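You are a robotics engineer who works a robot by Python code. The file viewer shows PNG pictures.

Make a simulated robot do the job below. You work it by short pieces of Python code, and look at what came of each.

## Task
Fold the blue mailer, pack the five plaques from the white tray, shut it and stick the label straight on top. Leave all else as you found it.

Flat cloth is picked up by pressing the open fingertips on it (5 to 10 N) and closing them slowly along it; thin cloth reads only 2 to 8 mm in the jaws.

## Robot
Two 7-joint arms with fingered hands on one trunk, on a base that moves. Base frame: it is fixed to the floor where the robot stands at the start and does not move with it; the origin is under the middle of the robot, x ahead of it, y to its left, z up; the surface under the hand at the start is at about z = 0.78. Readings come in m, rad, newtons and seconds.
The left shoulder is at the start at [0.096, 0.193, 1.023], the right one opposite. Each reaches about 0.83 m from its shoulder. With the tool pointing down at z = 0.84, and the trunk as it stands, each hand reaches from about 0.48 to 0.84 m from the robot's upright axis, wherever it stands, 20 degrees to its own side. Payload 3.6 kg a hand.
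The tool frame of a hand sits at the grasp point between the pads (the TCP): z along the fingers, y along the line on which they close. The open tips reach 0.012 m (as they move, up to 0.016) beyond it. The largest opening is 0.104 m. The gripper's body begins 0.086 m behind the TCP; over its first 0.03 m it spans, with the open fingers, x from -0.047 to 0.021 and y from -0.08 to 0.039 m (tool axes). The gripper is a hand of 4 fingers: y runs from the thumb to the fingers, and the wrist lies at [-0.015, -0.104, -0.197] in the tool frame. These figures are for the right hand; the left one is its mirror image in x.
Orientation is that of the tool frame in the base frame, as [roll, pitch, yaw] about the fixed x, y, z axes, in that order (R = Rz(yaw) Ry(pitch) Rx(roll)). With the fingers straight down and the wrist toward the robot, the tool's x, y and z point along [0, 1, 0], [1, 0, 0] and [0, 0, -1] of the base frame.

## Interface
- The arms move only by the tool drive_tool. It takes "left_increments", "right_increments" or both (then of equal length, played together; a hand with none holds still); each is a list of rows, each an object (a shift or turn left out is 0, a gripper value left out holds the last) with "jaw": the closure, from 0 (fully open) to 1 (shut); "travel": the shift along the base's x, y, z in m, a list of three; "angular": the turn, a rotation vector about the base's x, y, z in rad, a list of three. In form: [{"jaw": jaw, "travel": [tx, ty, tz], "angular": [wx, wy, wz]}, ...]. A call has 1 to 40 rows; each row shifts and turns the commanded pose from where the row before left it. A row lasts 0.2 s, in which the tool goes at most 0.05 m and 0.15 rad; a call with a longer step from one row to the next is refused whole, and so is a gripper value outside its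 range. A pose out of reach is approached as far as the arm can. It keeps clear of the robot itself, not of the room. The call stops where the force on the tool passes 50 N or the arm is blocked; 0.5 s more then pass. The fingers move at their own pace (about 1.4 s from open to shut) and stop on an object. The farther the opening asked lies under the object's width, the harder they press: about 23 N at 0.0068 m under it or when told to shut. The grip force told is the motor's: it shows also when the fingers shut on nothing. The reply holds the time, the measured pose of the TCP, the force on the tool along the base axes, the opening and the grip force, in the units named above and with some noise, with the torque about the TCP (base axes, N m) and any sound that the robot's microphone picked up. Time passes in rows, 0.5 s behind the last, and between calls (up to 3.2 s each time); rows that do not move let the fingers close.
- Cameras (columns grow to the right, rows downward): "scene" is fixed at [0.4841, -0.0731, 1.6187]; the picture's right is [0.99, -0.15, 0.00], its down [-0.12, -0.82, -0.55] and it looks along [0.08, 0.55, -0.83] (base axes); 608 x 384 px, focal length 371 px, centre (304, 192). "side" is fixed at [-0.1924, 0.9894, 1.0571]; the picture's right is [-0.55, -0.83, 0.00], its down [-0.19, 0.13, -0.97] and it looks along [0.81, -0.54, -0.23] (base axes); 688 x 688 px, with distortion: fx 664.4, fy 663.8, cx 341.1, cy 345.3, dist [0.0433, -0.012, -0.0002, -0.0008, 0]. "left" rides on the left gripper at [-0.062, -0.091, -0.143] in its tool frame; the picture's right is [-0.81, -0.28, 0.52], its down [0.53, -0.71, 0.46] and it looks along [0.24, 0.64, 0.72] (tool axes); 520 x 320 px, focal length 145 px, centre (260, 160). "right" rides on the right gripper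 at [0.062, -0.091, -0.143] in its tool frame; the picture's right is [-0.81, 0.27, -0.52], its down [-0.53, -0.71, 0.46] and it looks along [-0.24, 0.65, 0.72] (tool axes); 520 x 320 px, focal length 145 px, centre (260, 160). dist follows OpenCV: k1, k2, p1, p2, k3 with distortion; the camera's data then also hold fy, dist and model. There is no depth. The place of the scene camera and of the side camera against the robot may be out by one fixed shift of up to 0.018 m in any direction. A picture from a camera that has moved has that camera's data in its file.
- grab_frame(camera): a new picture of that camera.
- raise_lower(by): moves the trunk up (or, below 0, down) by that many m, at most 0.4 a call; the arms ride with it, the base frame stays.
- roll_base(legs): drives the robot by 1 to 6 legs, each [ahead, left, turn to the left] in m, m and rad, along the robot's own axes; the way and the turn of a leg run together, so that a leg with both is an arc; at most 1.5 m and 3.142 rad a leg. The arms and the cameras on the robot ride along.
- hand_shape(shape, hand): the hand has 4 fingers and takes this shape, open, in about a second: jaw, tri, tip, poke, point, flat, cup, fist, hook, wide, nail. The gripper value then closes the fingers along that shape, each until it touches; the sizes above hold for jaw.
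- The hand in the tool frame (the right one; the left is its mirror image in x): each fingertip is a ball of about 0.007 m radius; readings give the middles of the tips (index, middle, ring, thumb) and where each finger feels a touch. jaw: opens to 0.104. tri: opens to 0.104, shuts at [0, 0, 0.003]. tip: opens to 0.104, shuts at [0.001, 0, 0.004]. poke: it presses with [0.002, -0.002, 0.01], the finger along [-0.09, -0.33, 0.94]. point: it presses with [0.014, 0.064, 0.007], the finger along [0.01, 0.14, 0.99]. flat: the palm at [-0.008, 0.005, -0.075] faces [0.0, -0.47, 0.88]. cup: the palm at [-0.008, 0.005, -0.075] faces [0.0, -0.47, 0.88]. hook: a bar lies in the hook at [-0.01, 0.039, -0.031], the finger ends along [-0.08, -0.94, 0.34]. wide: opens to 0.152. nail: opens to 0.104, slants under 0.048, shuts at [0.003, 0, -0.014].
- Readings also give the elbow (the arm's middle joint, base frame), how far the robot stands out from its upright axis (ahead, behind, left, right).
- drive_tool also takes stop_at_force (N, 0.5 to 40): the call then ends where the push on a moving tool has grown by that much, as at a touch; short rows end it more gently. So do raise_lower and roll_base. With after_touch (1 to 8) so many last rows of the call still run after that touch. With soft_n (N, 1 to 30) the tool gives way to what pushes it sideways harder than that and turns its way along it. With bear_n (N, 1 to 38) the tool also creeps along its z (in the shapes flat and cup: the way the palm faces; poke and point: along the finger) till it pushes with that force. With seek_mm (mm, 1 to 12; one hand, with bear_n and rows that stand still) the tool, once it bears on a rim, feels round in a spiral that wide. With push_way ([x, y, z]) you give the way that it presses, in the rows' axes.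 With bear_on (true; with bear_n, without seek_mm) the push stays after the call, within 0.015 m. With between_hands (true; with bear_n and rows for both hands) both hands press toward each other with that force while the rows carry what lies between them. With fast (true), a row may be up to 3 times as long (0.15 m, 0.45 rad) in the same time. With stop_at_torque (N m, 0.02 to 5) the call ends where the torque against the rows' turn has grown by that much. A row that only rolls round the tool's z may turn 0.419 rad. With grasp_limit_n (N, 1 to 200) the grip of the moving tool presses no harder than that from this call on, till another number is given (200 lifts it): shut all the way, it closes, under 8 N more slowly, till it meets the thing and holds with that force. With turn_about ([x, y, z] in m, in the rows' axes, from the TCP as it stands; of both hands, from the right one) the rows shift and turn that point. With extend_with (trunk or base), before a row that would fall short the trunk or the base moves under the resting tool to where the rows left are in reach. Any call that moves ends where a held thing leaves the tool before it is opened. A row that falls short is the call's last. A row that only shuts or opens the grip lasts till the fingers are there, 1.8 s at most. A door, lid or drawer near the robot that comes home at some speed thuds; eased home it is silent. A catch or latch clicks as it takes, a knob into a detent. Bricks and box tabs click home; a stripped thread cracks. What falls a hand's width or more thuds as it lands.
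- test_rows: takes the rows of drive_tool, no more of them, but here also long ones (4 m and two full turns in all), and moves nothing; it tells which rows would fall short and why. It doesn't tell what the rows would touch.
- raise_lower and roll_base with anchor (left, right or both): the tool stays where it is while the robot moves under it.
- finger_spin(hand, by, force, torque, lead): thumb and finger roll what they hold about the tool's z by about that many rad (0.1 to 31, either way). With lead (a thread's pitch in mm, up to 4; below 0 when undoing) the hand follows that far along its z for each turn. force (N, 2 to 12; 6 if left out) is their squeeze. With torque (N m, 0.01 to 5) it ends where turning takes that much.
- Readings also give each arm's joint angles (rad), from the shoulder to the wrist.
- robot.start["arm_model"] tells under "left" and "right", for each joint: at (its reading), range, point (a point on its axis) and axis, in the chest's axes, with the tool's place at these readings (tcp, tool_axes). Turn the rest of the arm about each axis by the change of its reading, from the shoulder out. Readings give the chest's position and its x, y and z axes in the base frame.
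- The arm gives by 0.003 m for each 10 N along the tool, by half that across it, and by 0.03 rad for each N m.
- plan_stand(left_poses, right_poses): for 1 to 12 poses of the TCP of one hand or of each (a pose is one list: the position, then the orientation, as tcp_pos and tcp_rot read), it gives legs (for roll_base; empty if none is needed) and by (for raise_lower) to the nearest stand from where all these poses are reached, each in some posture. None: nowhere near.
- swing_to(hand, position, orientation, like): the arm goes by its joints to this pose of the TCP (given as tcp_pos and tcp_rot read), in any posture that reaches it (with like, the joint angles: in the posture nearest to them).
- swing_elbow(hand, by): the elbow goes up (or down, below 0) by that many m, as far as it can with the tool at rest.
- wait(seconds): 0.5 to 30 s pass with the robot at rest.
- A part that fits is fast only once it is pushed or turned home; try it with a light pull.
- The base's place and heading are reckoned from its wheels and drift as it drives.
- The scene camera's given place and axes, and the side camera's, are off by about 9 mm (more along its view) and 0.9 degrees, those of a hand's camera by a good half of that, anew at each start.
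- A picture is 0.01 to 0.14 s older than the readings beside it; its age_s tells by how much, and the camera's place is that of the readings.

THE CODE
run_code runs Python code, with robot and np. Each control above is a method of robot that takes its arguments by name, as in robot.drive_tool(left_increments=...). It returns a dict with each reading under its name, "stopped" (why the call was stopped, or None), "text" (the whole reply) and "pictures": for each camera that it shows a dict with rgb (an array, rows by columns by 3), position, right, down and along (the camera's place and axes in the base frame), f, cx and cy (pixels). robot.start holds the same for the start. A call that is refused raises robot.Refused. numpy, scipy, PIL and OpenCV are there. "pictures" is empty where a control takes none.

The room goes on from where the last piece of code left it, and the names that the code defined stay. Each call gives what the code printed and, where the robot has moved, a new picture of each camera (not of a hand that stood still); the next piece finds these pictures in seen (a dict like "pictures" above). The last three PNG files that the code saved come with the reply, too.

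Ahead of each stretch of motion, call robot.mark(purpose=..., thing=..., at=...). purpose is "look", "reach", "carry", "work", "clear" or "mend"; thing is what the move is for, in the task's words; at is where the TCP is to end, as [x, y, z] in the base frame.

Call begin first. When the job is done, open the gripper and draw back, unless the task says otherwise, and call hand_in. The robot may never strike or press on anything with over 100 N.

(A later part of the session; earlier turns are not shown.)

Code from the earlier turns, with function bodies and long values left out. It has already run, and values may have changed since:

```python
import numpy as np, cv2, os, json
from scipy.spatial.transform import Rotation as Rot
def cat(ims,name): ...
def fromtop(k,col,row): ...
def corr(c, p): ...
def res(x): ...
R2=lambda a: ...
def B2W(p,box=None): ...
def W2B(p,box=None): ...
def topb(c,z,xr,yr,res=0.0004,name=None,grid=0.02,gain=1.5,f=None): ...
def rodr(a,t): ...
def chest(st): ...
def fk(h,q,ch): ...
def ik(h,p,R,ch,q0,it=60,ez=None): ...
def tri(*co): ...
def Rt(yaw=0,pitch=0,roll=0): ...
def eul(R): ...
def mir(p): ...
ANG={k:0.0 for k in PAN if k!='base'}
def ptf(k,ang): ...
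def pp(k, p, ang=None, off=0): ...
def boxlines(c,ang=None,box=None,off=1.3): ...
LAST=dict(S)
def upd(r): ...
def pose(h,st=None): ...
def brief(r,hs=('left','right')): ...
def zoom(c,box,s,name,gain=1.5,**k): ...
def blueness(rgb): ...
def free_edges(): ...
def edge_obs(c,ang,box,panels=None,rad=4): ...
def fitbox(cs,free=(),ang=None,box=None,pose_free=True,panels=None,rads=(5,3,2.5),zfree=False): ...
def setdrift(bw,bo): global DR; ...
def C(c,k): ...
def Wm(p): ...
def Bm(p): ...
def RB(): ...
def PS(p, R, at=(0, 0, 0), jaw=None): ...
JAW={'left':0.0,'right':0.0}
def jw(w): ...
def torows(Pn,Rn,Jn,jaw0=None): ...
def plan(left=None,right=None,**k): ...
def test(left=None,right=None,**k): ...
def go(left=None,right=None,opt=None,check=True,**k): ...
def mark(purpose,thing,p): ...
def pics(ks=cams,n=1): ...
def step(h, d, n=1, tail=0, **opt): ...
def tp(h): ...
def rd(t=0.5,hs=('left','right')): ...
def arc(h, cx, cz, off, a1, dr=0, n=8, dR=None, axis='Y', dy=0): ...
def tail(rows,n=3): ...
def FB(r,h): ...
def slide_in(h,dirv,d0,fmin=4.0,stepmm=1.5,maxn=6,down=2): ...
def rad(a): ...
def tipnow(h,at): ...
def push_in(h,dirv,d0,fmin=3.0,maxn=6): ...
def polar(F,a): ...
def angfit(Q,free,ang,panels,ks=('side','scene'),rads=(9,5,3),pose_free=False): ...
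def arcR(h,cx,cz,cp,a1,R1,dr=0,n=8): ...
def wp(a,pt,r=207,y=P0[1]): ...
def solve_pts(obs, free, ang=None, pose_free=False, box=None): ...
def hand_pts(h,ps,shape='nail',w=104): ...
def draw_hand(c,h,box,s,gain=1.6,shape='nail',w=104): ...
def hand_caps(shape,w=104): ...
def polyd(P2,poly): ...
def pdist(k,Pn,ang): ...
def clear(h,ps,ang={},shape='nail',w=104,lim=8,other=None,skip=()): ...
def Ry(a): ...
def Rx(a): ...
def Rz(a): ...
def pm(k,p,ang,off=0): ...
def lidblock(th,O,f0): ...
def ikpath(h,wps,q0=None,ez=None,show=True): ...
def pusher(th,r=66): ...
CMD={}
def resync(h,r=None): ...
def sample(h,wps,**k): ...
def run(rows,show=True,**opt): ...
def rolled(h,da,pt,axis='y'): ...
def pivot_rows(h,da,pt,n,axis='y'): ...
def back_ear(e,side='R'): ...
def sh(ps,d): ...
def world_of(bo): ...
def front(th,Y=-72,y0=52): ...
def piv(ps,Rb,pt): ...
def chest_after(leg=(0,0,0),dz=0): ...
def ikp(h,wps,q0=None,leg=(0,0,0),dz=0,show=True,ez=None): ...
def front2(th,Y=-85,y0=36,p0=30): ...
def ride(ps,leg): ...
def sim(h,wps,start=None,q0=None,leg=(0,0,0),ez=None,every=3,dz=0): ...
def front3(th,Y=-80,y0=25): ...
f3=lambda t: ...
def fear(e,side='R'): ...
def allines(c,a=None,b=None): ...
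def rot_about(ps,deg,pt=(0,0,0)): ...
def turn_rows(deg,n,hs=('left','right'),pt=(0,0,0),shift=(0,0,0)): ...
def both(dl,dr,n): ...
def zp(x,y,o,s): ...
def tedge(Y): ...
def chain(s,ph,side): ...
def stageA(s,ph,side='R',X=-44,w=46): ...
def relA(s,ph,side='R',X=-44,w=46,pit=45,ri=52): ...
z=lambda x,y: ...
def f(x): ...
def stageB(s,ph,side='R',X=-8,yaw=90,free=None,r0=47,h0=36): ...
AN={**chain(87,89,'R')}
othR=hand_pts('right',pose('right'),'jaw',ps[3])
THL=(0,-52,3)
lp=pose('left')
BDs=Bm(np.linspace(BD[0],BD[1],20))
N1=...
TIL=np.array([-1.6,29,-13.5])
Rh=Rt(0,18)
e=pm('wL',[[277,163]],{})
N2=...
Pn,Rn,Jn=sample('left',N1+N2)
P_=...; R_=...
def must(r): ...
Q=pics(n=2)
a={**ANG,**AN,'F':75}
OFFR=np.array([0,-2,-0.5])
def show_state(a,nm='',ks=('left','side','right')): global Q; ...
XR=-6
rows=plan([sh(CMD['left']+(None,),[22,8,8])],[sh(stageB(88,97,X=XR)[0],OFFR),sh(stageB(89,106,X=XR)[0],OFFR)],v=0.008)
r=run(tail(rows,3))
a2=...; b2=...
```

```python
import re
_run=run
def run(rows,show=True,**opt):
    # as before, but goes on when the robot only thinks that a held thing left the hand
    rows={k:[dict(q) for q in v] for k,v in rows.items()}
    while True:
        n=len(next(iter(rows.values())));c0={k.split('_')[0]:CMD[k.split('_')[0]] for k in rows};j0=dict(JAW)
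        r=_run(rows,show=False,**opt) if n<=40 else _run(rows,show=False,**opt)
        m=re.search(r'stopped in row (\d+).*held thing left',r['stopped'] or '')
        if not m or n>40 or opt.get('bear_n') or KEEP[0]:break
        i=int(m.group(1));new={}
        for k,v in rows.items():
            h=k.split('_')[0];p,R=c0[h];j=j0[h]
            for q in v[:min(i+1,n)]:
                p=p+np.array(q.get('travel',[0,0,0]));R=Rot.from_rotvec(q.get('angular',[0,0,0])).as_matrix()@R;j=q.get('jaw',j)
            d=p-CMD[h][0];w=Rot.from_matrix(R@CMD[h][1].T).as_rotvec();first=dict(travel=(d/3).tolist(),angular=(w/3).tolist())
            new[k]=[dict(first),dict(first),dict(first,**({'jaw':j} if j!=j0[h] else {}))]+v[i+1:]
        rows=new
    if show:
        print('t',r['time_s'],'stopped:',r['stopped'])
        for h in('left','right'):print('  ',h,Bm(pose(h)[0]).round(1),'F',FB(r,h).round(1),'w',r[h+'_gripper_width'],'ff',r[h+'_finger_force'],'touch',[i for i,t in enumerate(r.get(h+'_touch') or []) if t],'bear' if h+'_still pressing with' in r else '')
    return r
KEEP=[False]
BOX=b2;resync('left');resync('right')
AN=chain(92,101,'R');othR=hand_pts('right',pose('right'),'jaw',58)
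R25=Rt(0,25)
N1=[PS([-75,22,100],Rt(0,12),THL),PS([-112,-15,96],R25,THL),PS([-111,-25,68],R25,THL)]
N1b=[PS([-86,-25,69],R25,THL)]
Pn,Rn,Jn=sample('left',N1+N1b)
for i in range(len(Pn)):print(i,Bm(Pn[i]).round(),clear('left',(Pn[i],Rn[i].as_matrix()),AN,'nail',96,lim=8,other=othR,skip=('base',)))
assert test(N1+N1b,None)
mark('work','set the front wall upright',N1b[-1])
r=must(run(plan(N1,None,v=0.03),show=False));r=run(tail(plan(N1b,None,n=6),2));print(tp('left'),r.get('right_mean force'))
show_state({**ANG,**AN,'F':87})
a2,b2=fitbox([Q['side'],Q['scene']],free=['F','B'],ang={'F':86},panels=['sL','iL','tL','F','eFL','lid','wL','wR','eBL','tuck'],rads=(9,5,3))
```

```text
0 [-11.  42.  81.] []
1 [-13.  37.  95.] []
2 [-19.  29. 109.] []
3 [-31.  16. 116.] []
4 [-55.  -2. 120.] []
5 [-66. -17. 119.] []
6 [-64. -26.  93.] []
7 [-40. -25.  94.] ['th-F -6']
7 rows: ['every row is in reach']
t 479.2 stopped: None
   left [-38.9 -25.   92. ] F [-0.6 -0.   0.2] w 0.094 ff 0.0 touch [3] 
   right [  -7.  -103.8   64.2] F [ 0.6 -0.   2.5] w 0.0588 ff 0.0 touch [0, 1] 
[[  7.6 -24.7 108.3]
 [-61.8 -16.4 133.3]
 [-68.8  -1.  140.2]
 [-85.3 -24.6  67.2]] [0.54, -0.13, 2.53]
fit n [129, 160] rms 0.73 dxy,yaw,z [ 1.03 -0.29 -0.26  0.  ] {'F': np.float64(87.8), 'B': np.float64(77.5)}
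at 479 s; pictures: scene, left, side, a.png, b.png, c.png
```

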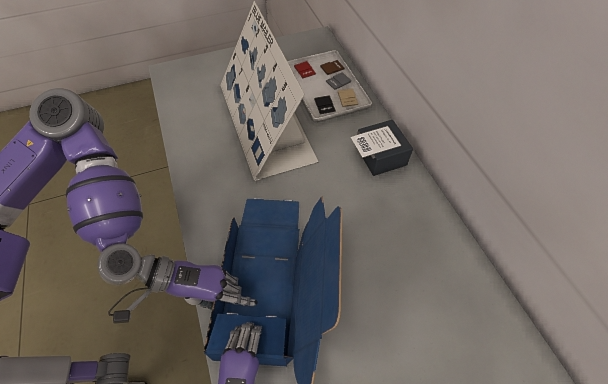

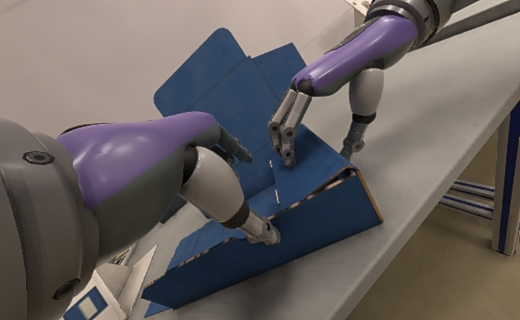

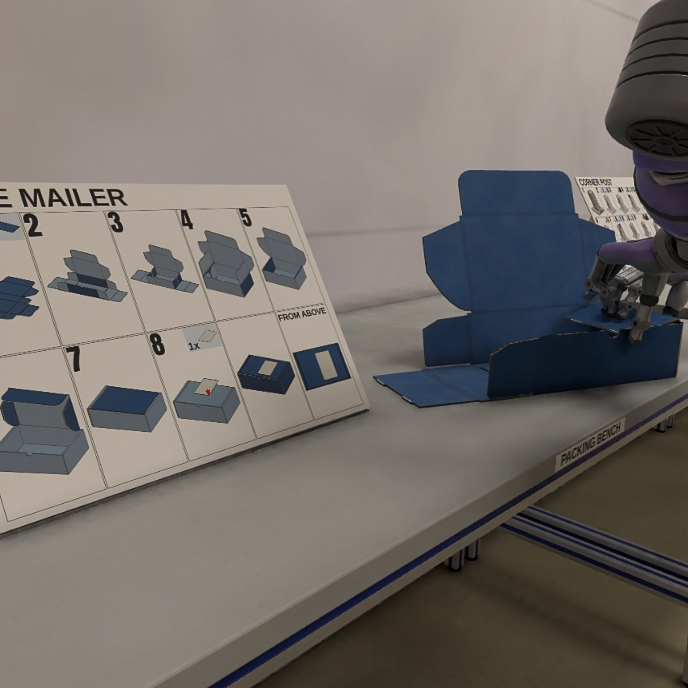

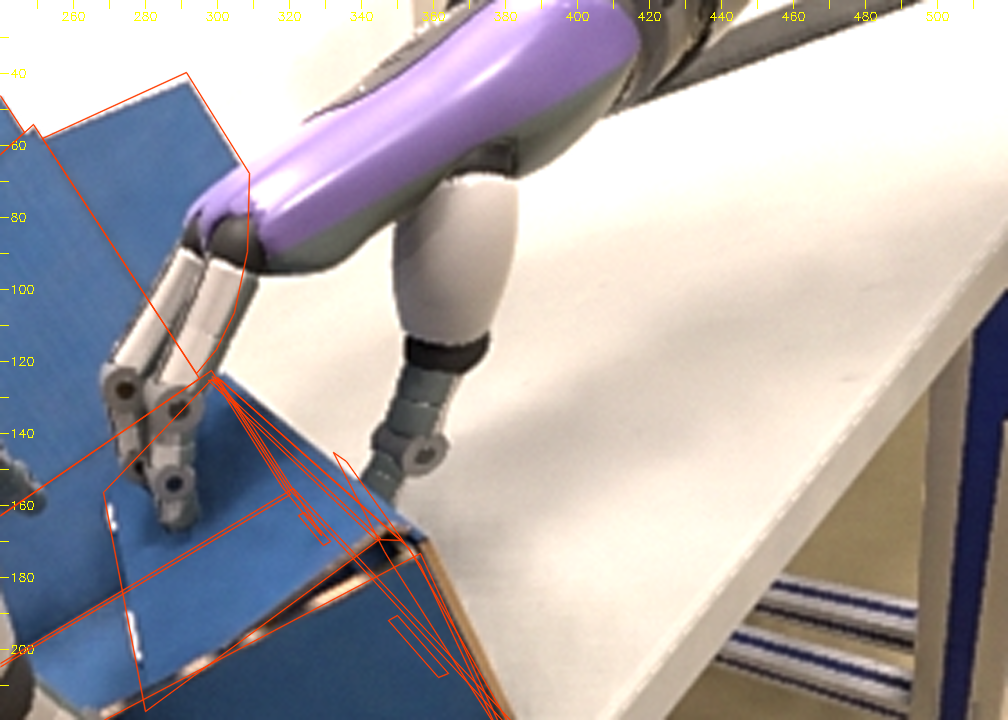

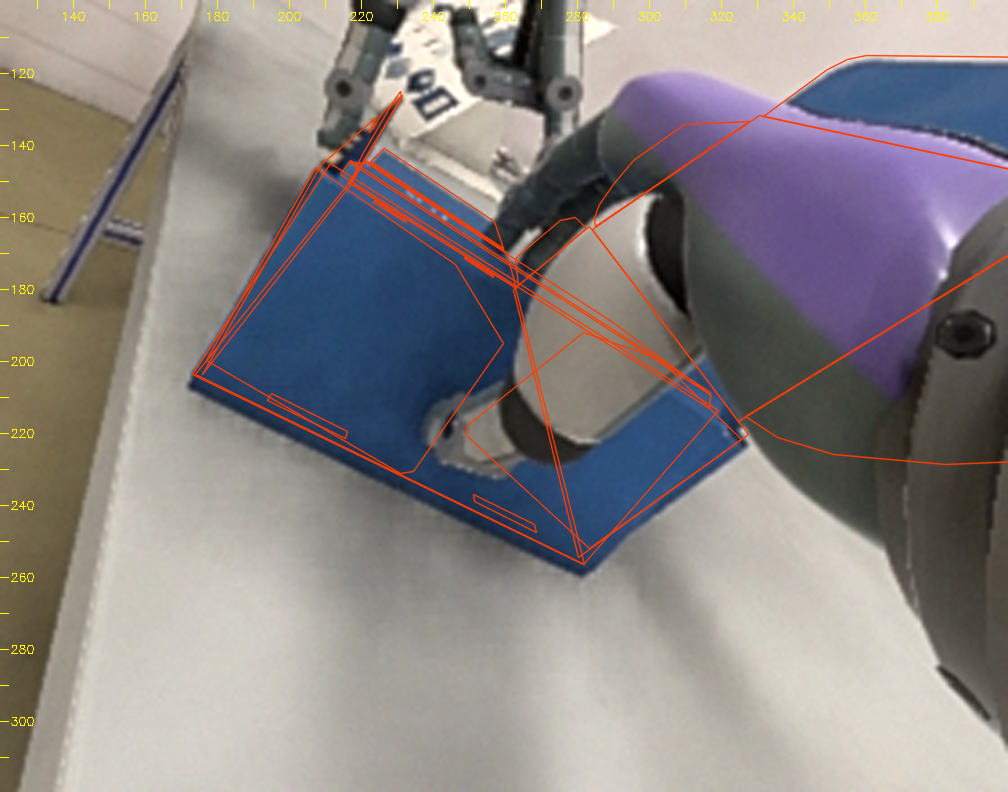

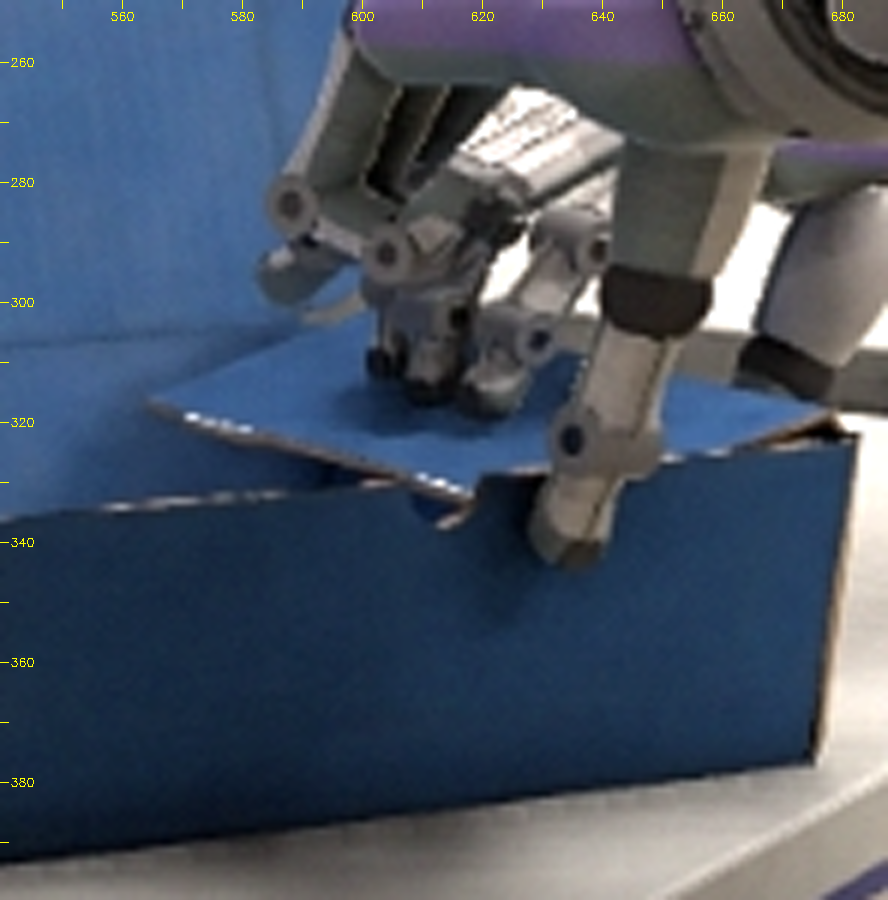

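```python
BOX=b2;ANG.update(F=87.8,B=77.5)
mark('work','roll the right inner wall over',stageB(90,180)[0])
W=[sh(stageB(s,ph,X=XR)[0],OFFR) for s,ph in[(89,112),(89,122)]]
r=run(tail(plan(None,W,v=0.005),3));print(tp('right'),r.get('right_touch'),r.get('right_mean force'))
show_state({**ANG,**chain(89,122,'R')})
a2,b2=fitbox([Q['side'],Q['scene']],free=['F','B'],panels=['sL','iL','tL','F','eFL','lid','wL','wR','eBL','tuck'],rads=(9,5,3))
```

```text
t 480.4 stopped: None
   left [-40.2 -25.1  92. ] F [-0.7  0.1  0. ] w 0.0927 ff 0.1 touch [3] 
   right [  -6.  -105.8   58.7] F [-0.8  0.2  7.7] w 0.0514 ff 5.3 touch [0, 1, 2] 
[[ -12.5  -72.9   71.6]
 [   5.9  -72.4   72.6]
 [  22.3  -77.5   75. ]
 [  -6.9 -129.4   42. ]] [[0.0072, 0.0309, 0.0072], [-0.0116, 0.0314, 0.0086], [-0.0276, 0.0289, 0.0034], None] [-0.7, 0.36, 7.74]
fit n [130, 158] rms 0.74 dxy,yaw,z [-0.    0.07 -0.03  0.  ] {'F': np.float64(88.2), 'B': np.float64(77.8)}
at 480 s; pictures: scene, right, side, a.png, b.png, c.png
```

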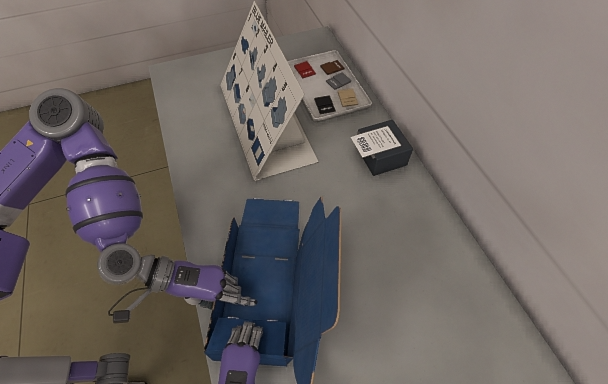

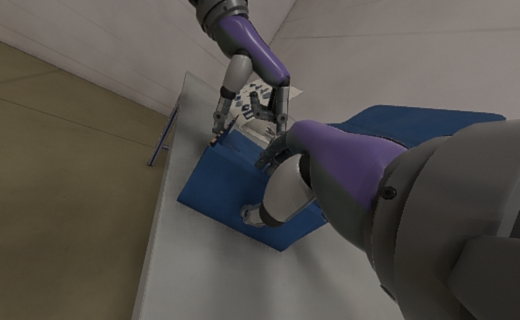

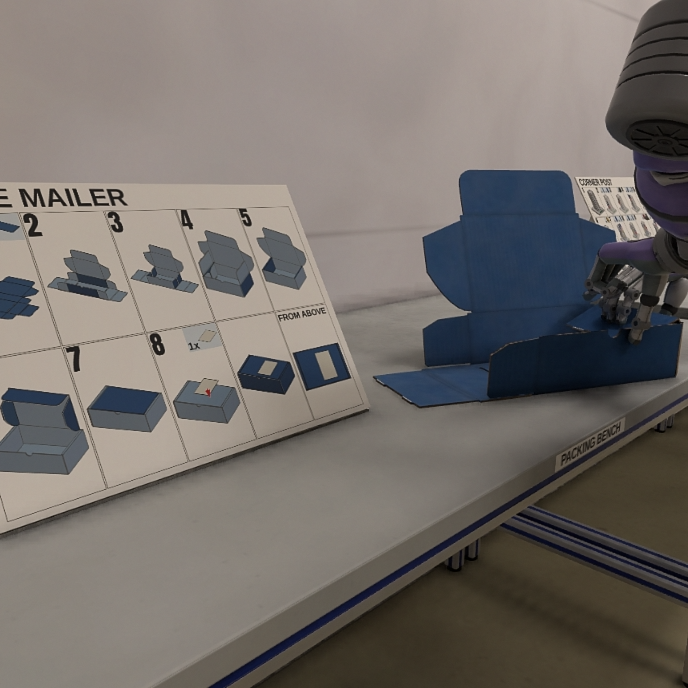

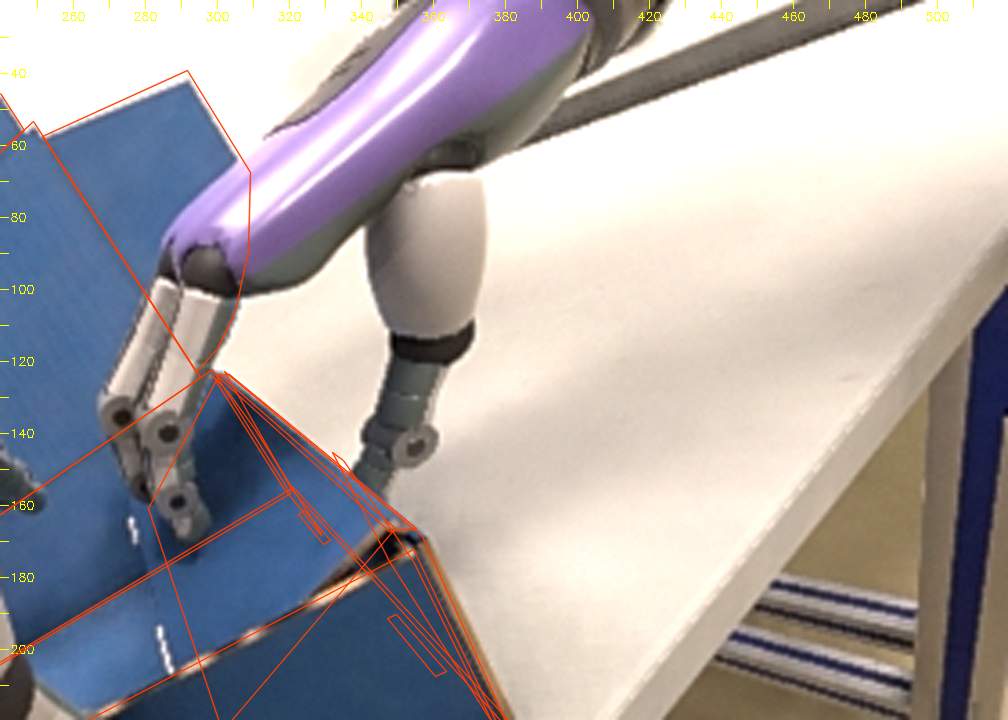

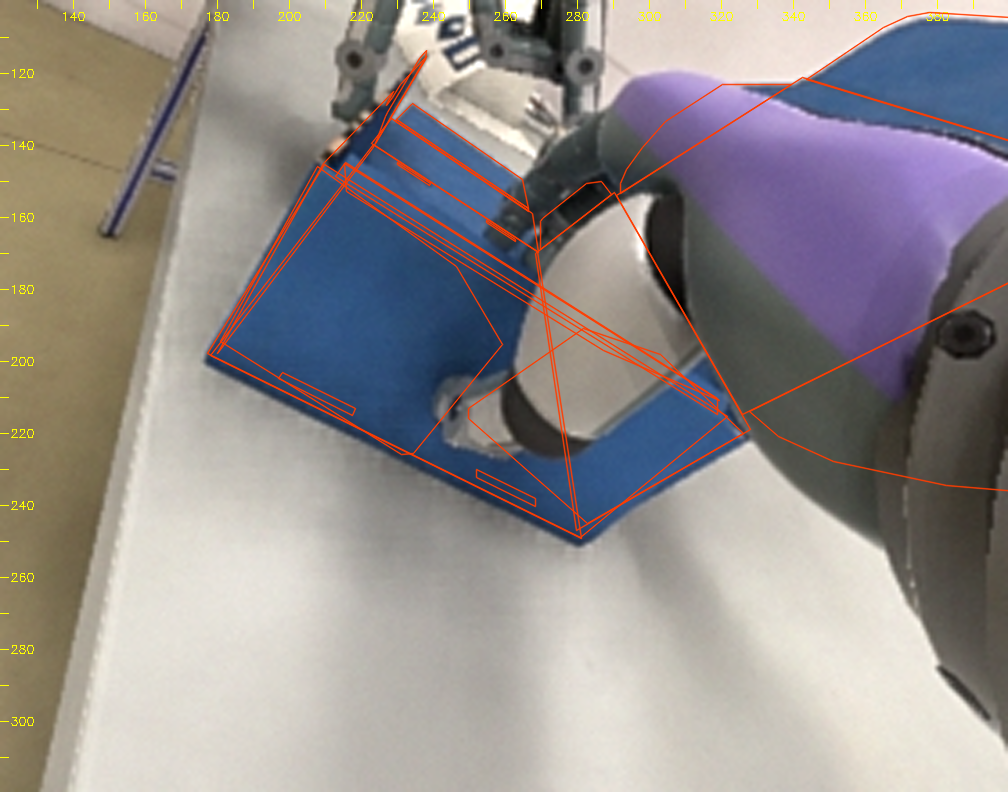

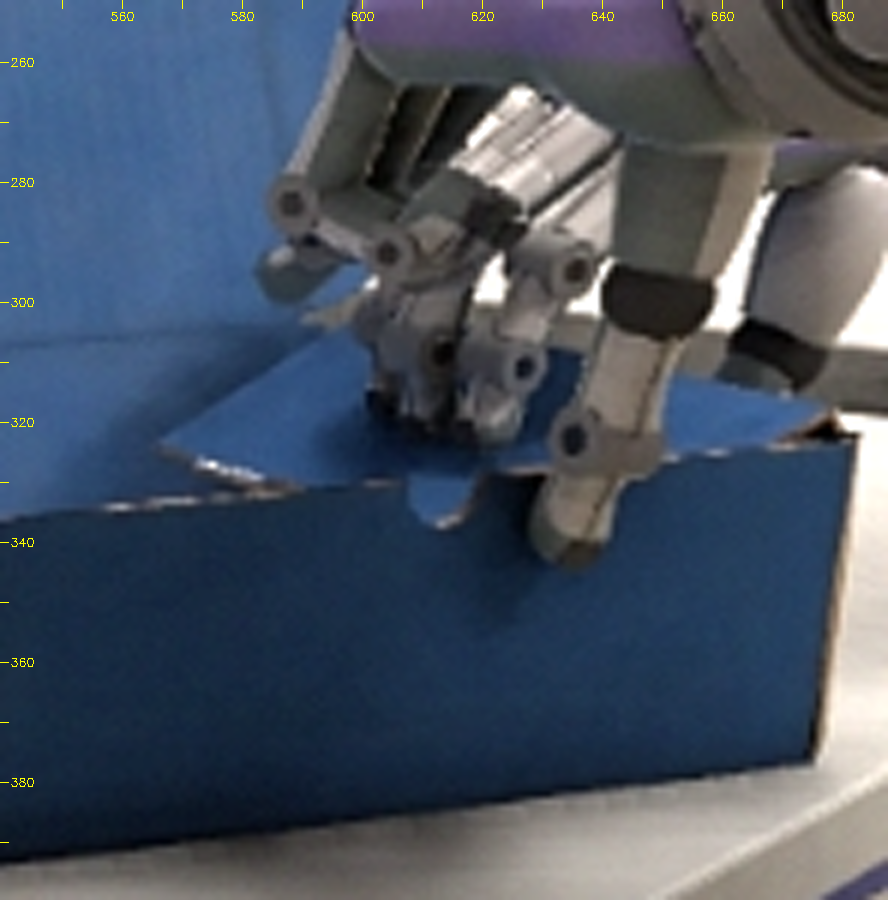

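```python
mark('work','ease the right inner wall',pose('right'))
r=step('right',[0,0,4.5],2,show=False)
TMl=np.array([11,27,4.])
def lidpull(B,lid,Y=15,off=-10.5,d=22,pit=34):
    p=pm('tuck',[374-d,Y],{'B':B,'lid':lid},off);return PS(p,Rt(0,pit),TMl,jaw=jw(40))
print(pm('tuck',[374,0],{'B':77.8,'lid':-6}),pm('tuck',[374,0],{'B':90,'lid':0}))
A1=[PS([-100,-25,70],R25,THL),PS([-100,-15,112],R25,THL),PS([-40,5,190],Rt(0,28),THL)]
mark('reach','top edge of the lid',lidpull(77.8,-6,off=-20))
r=must(run(plan(A1,None,v=0.035),show=False))
r=upd(robot.hand_shape(shape='jaw',hand='left'));JAW['left']=0;resync('left')
A2=[PS([110,15,318],Rt(0,34),TMl,jaw=jw(40)),lidpull(77.8,-6,off=-22,d=-16),lidpull(77.8,-6,off=-20)]
A3=[lidpull(80,-5),lidpull(85,-3),lidpull(89,-2)]
Pn,Rn,Jn=sample('left',A2)
for i in range(len(Pn)):print(i,Bm(Pn[i]).round(),clear('left',(Pn[i],Rn[i].as_matrix()),{'B':77.8},'jaw',104*(1-Jn[i]),lim=8))
print(test(A2+A3,None))
print(clear('left',A3[-1],{'B':89,'lid':-2},'jaw',40,lim=8,other=hand_pts('right',pose('right'),'jaw',52)),FB(r,'right'))
```

```text
[159.12960137   0.         287.17478695] [ 73.93986827   0.         299.27010538]
0 [  5.   5. 217.] []
1 [ 11.   5. 239.] []
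2 [ 21.   5. 261.] []
3 [ 35.   4. 282.] []
4 [ 53.   4. 297.] []
5 [ 73.   4. 305.] []
6 [ 98.   4. 305.] []
7 [136.   4. 298.] []
8 [159.   4. 287.] ['th-tuck 6']
9 [158.   4. 271.] ['th-tuck 3']
10 [147.   4. 249.] ['th-tuck 6', 'f-tuck -6']
12 rows: ['every row is in reach']
True
['f-tuck -8'] [0.03024634 1.23656183 5.7       ]
at 484 s; pictures: scene, right, left, side
```

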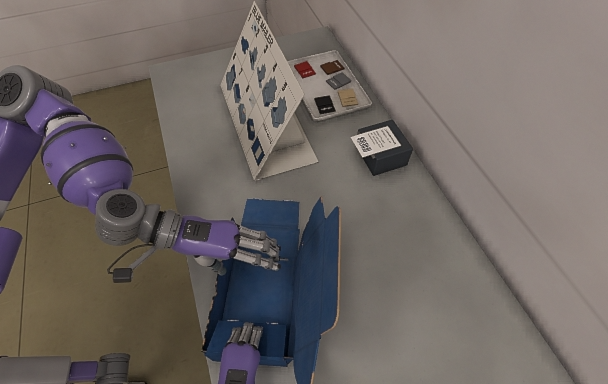

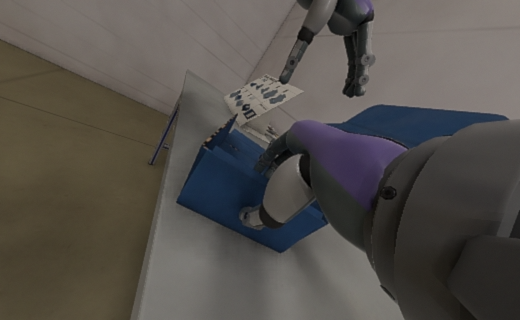

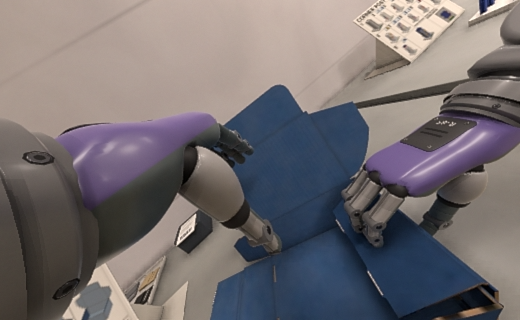

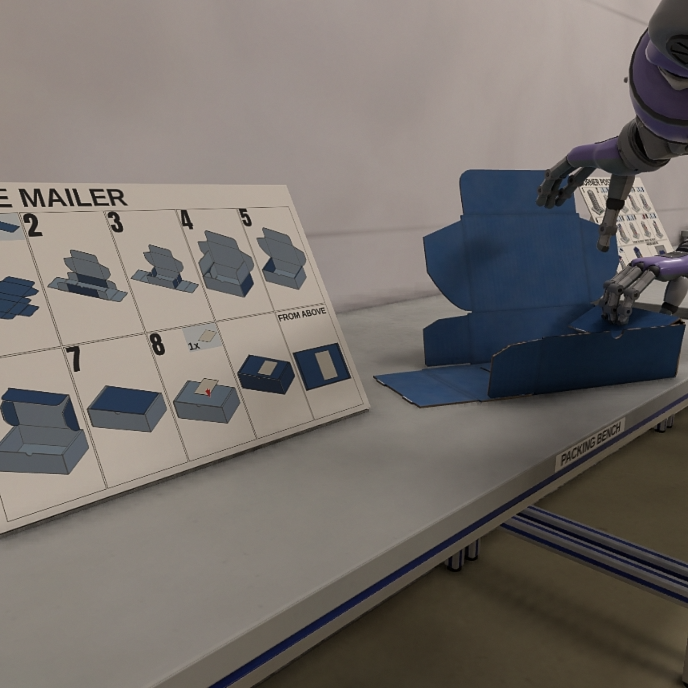

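```python
def lidpull(B,lid,gap=0,dz=0,Y=8,pit=28,w=44):
    p=pm('tuck',[374,Y],{'B':B,'lid':lid},-1.3)+[gap,0,dz];return PS(p,Rt(0,pit),(11,w/2+7-5,-18),jaw=jw(w))
A2=[lidpull(77.8,-6,-60,48),lidpull(77.8,-6,-6,40),lidpull(77.8,-6,7,0)]
A3=[lidpull(81,-5),lidpull(85,-3.5),lidpull(89,-2)]
Pn,Rn,Jn=sample('left',A2)
for i in range(len(Pn)):print(i,Bm(Pn[i]).round(),clear('left',(Pn[i],Rn[i].as_matrix()),{'B':77.8},'jaw',104*(1-Jn[i]),lim=8))
assert test(A2+A3,None)
r=must(run(plan(A2,None),show=False))
mark('work','draw the lid forward so the back wall stands upright',A3[-1])
r=run(tail(plan(A3,None,v=0.012),3));print(tp('left'),r.get('left_mean force'),r.get('right_mean force'))
show_state({**ANG,**chain(89,118,'R'),'B':87})
a2,b2=fitbox([Q['side'],Q['scene']],free=['F','B','lid'],ang={'B':87,'F':85,'lid':-1},panels=['sL','iL','tL','F','eFL','lid','wL','wR','eBL','tuck'],rads=(12,7,4,3))
zoom(Q['side'],(370,140,688,420),3,'a.png',1.5,lines=allines(Q['side'],a2,b2))
```

```text
0 [  5.   5. 217.] []
1 [ 12.   3. 240.] []
2 [ 24.   1. 264.] []
3 [ 40.  -0. 285.] []
4 [ 60.  -2. 301.] []
5 [ 82.  -3. 307.] []
6 [112.  -3. 306.] []
7 [140.  -3. 300.] []
8 [151.  -3. 284.] []
9 [155.  -3. 260.] ['th-tuck 6', 'f-tuck 7']
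11 rows: ['every row is in reach']
t 489.0 stopped: None
   left [ 75.6  -2.1 271.7] F [ 0.2 -0.2  0.2] w 0.0441 ff 0.0 touch [] 
   right [  -5.4 -105.3   60.1] F [-0.1  0.6  3.5] w 0.0478 ff 0.1 touch [0, 1] 
[[103.   -7.9 281.8]
 [103.5   9.2 282.2]
 [102.2  24.7 285.9]
 [ 51.3  -2.1 255.1]] [0.13, -0.24, 0.23] [0.06, 0.57, 3.54]
fit n [123, 57] rms 0.96 dxy,yaw,z [ 3.49 -0.83  0.38  0.  ] {'F': np.float64(81.8), 'B': np.float64(82.6), 'lid': np.float64(7.5)}
at 489 s; pictures: scene, left, side, b.png, c.png, a.png
```

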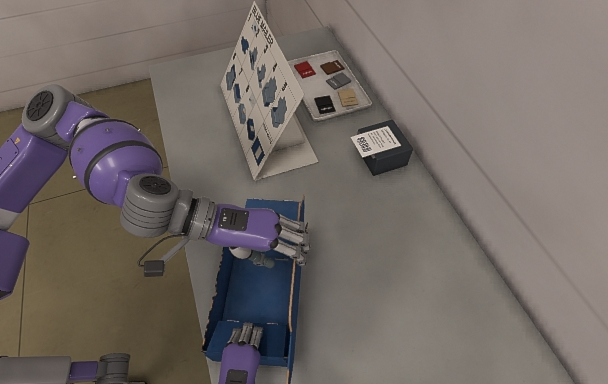

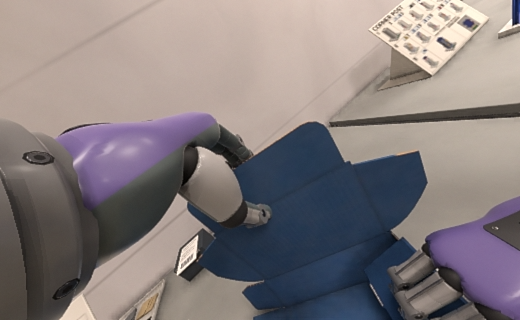

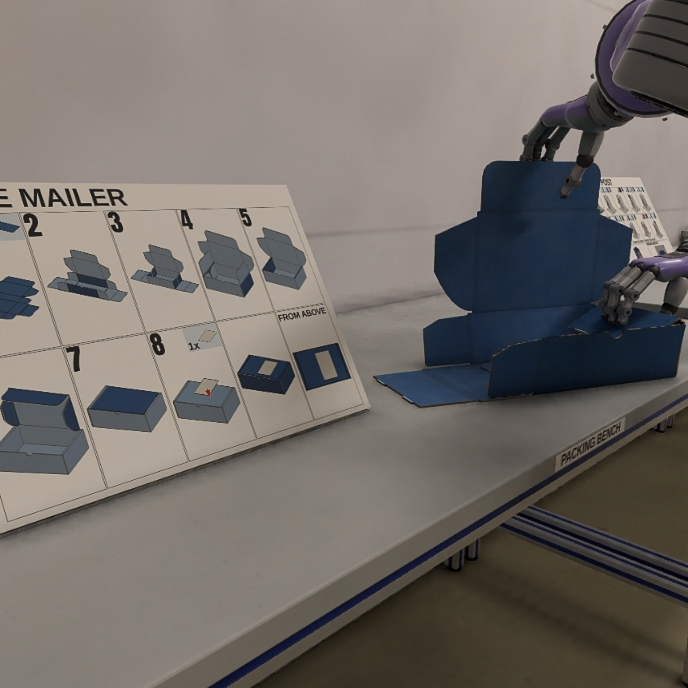

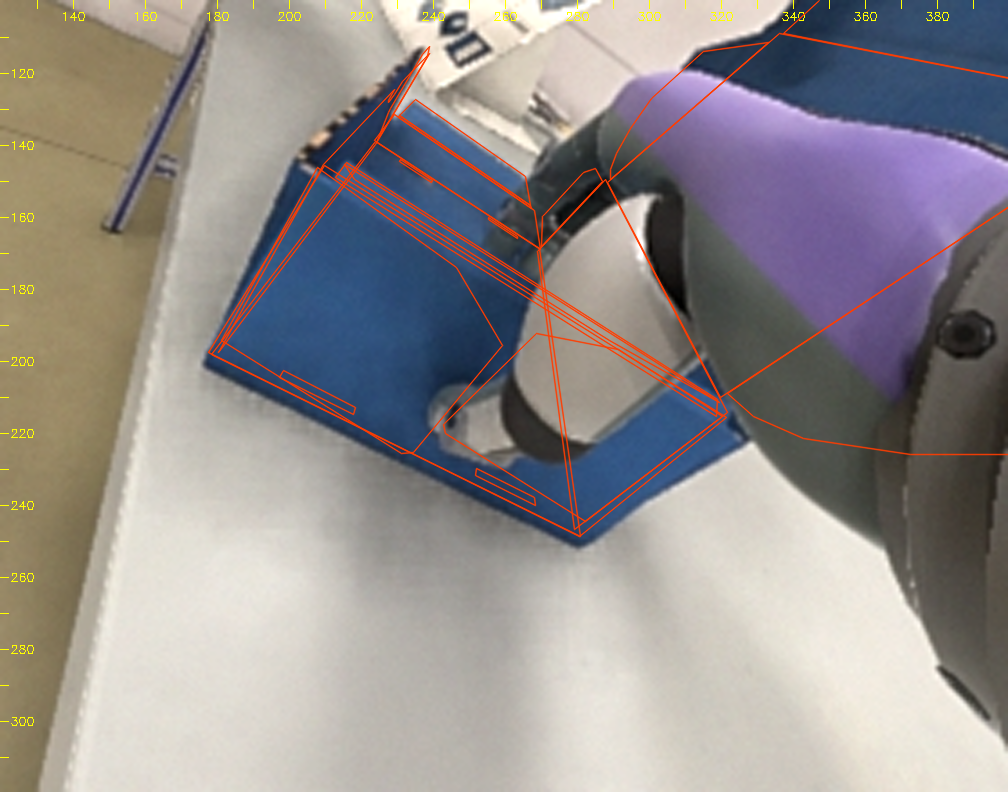

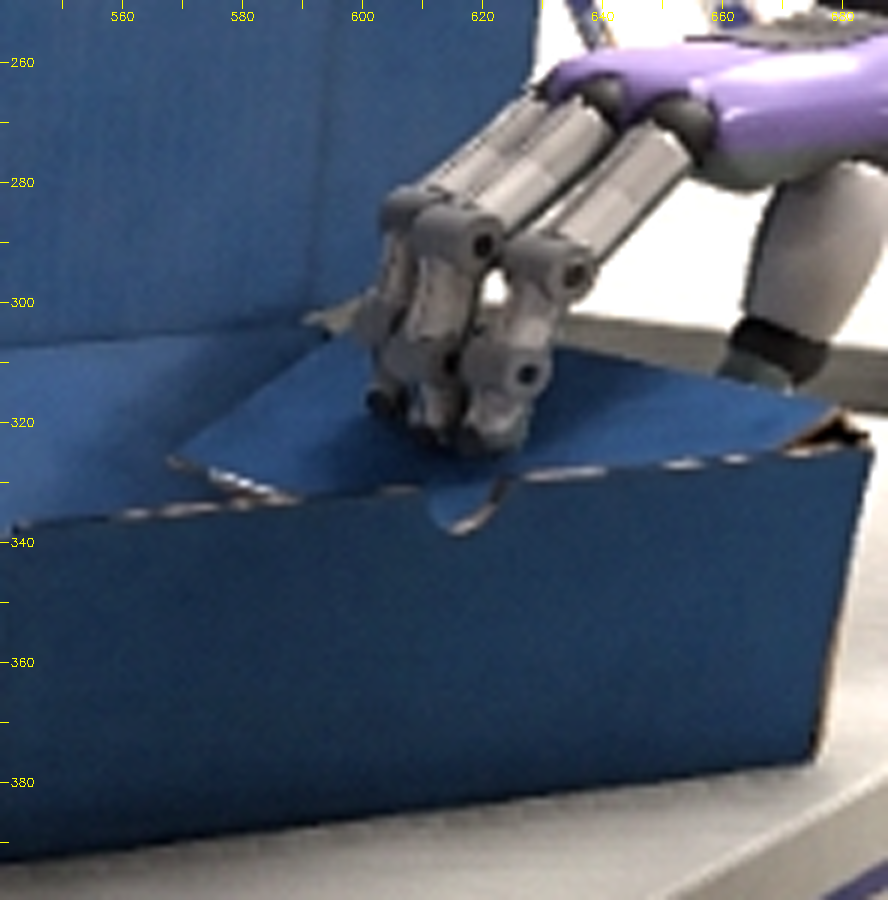

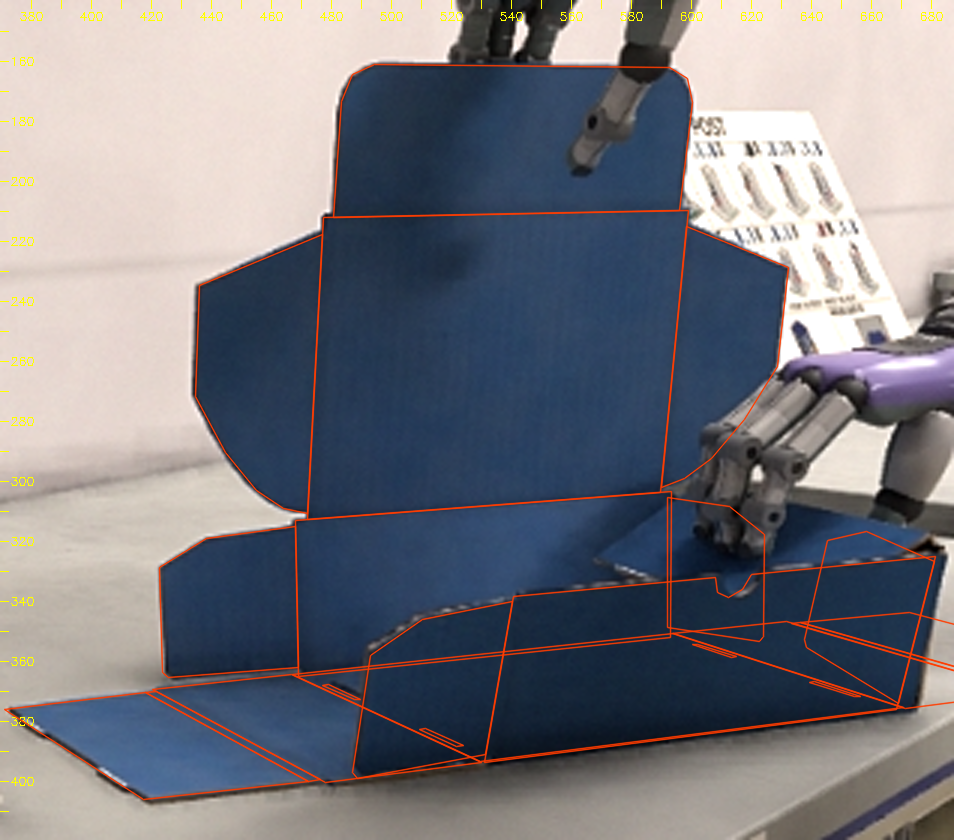

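```python
r=step('left',[-36,0,-2],6,show=False)
mark('work','roll the right inner wall over',stageB(90,180)[0])
W=[sh(stageB(s,ph,X=XR)[0],OFFR) for s,ph in[(89,125),(89.5,138),(90,150),(90,160)]]
r=run(tail(plan(None,W,v=0.007,w=0.07),3));print(tp('right'),r.get('right_touch'),r.get('right_mean force'))
Q=pics()
a2,b2=fitbox([Q['side'],Q['scene']],free=['F','B','lid'],ang={'B':87,'F':84,'lid':9},panels=['sL','iL','tL','F','eFL','lid','wL','wR','eBL','tuck'],rads=(12,7,4,3),pose_free=False)
a={**a2,**chain(90,160,'R')}
zoom(Q['right'],(120,100,400,320),3.6,'b.png',1.8,lines=allines(Q['right'],a))
zoom(Q['side'],(540,250,688,400),6,'c.png',1.8)
zoom(Q['scene'],(190,300,320,384),7,'a.png',1.8,lines=allines(Q['scene'],a))
```

```text
>> ['stopped in row 8 (right hand): the held thing left the tool; the commanded pose is now the measured one']
  !! right off its command by [ 2.4  4.4 12.1]
t 493.8 stopped: None
   left [ 38.3  -4.2 271.9] F [ 0.7 -0.1 -0.5] w 0.0442 ff 0.0 touch [] 
   right [  -3.6 -107.7   57.8] F [ 0.8  4.4 23.8] w 0.0427 ff 5.3 touch [0, 1, 2] 
[[  -9.5  -77.8   59.9]
 [   7.3  -76.3   59.2]
 [  25.5  -80.1   63.3]
 [  -3.6 -130.9   51.8]] [[0.006, 0.0256, 0.007], [-0.0138, 0.0301, 0.0107], [-0.0311, 0.0264, 0.007], None] None
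fit n [111, 86] rms 1.22 dxy,yaw,z [-0. -0.  0.  0.] {'F': np.float64(85.1), 'B': np.float64(83.5), 'lid': np.float64(15.5)}
at 494 s; pictures: scene, right, left, side, b.png, c.png, a.png
```

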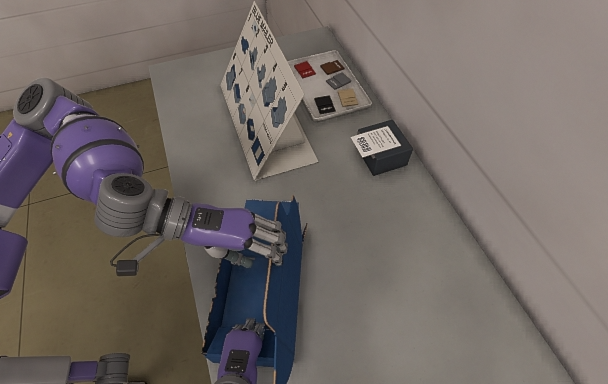

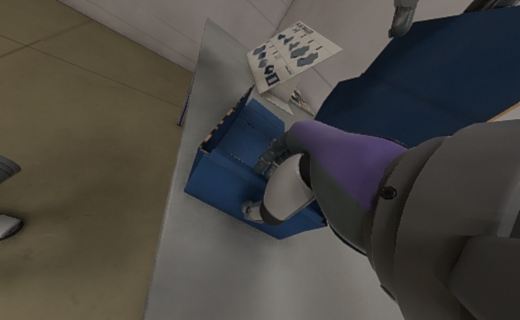

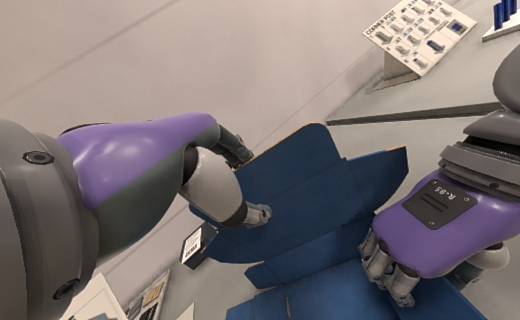

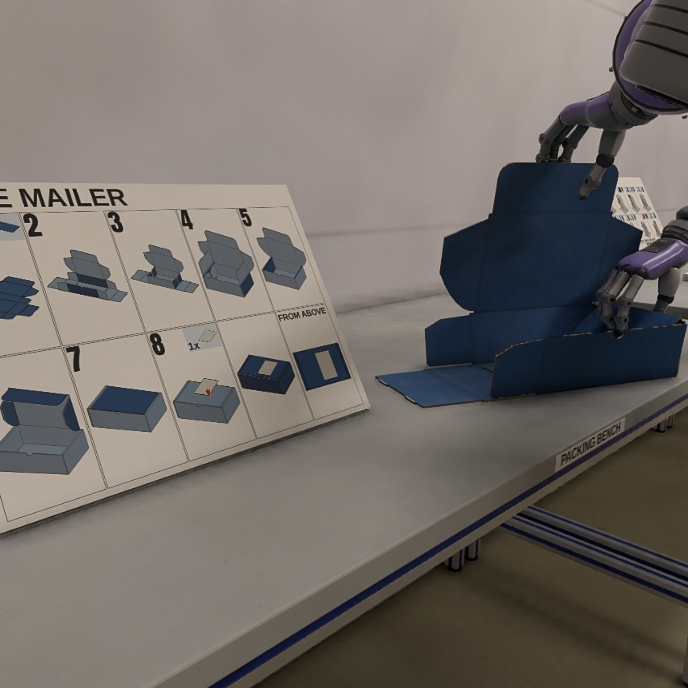

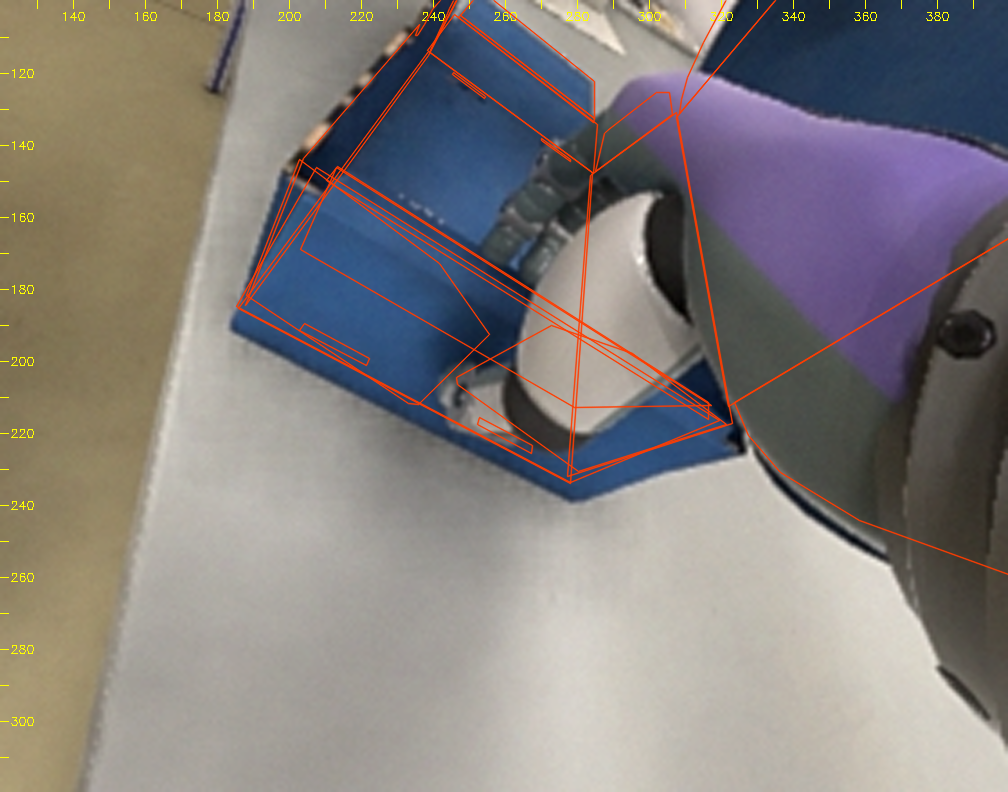

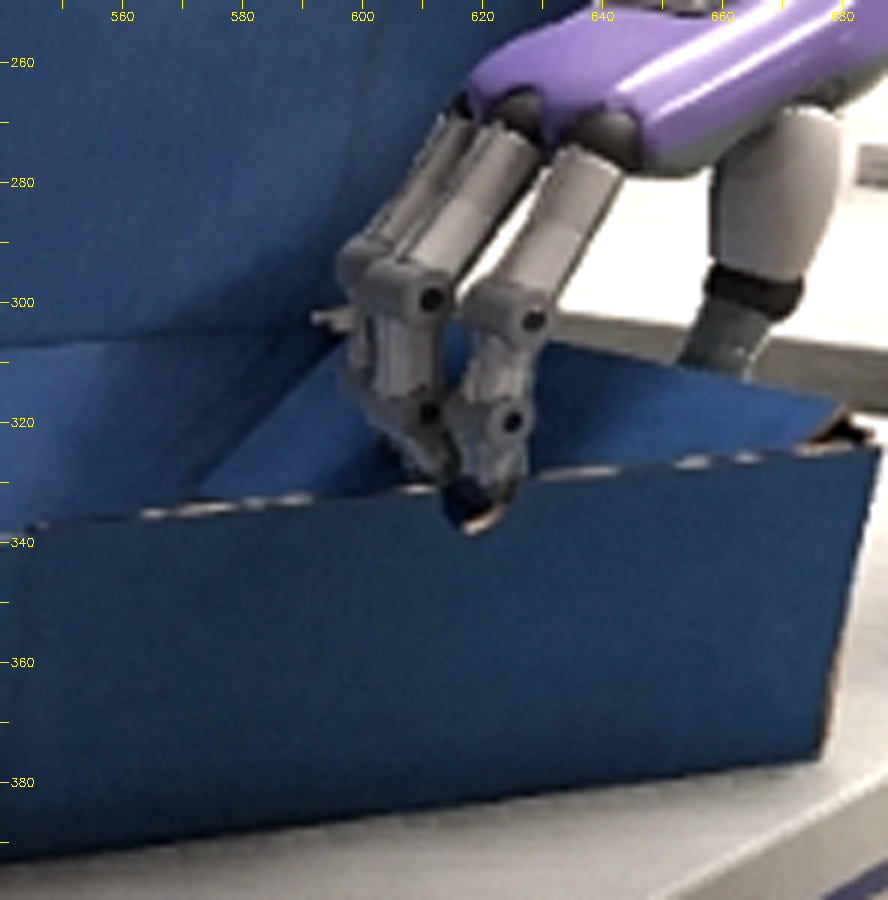

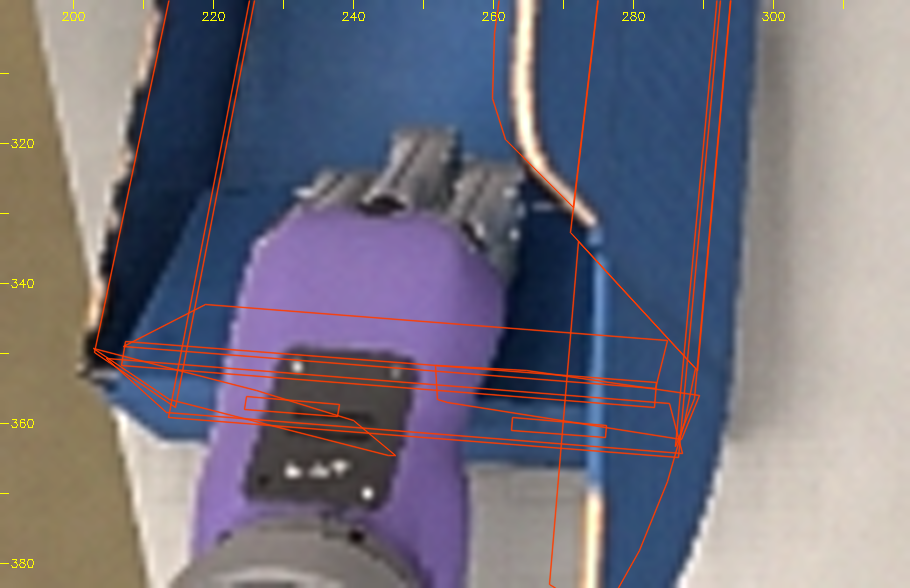

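```python
Q=pics(n=5)
a={**a2,**chain(91,132,'R')}
cat([zoom(Q['side'],(655,300,688,345),18,None,2.2,tick=0),zoom(Q['side'],(580,285,613,330),18,None,2.2,tick=0)],'c.png')
cat([zoom(Q['right'],(180,130,260,200),8,None,2.5,tick=0),zoom(Q['right'],(290,190,345,250),8,None,3.0,tick=0)],'b.png')
zoom(Q['left'],(300,200,460,320),7,'a.png',2.2)
print(LAST['right_force'],LAST['right_moment'])
```

```text
[1.7, 4.1, 23.8] [0.63, -0.34, 0.05]
at 494 s; pictures: c.png, b.png, a.png
```

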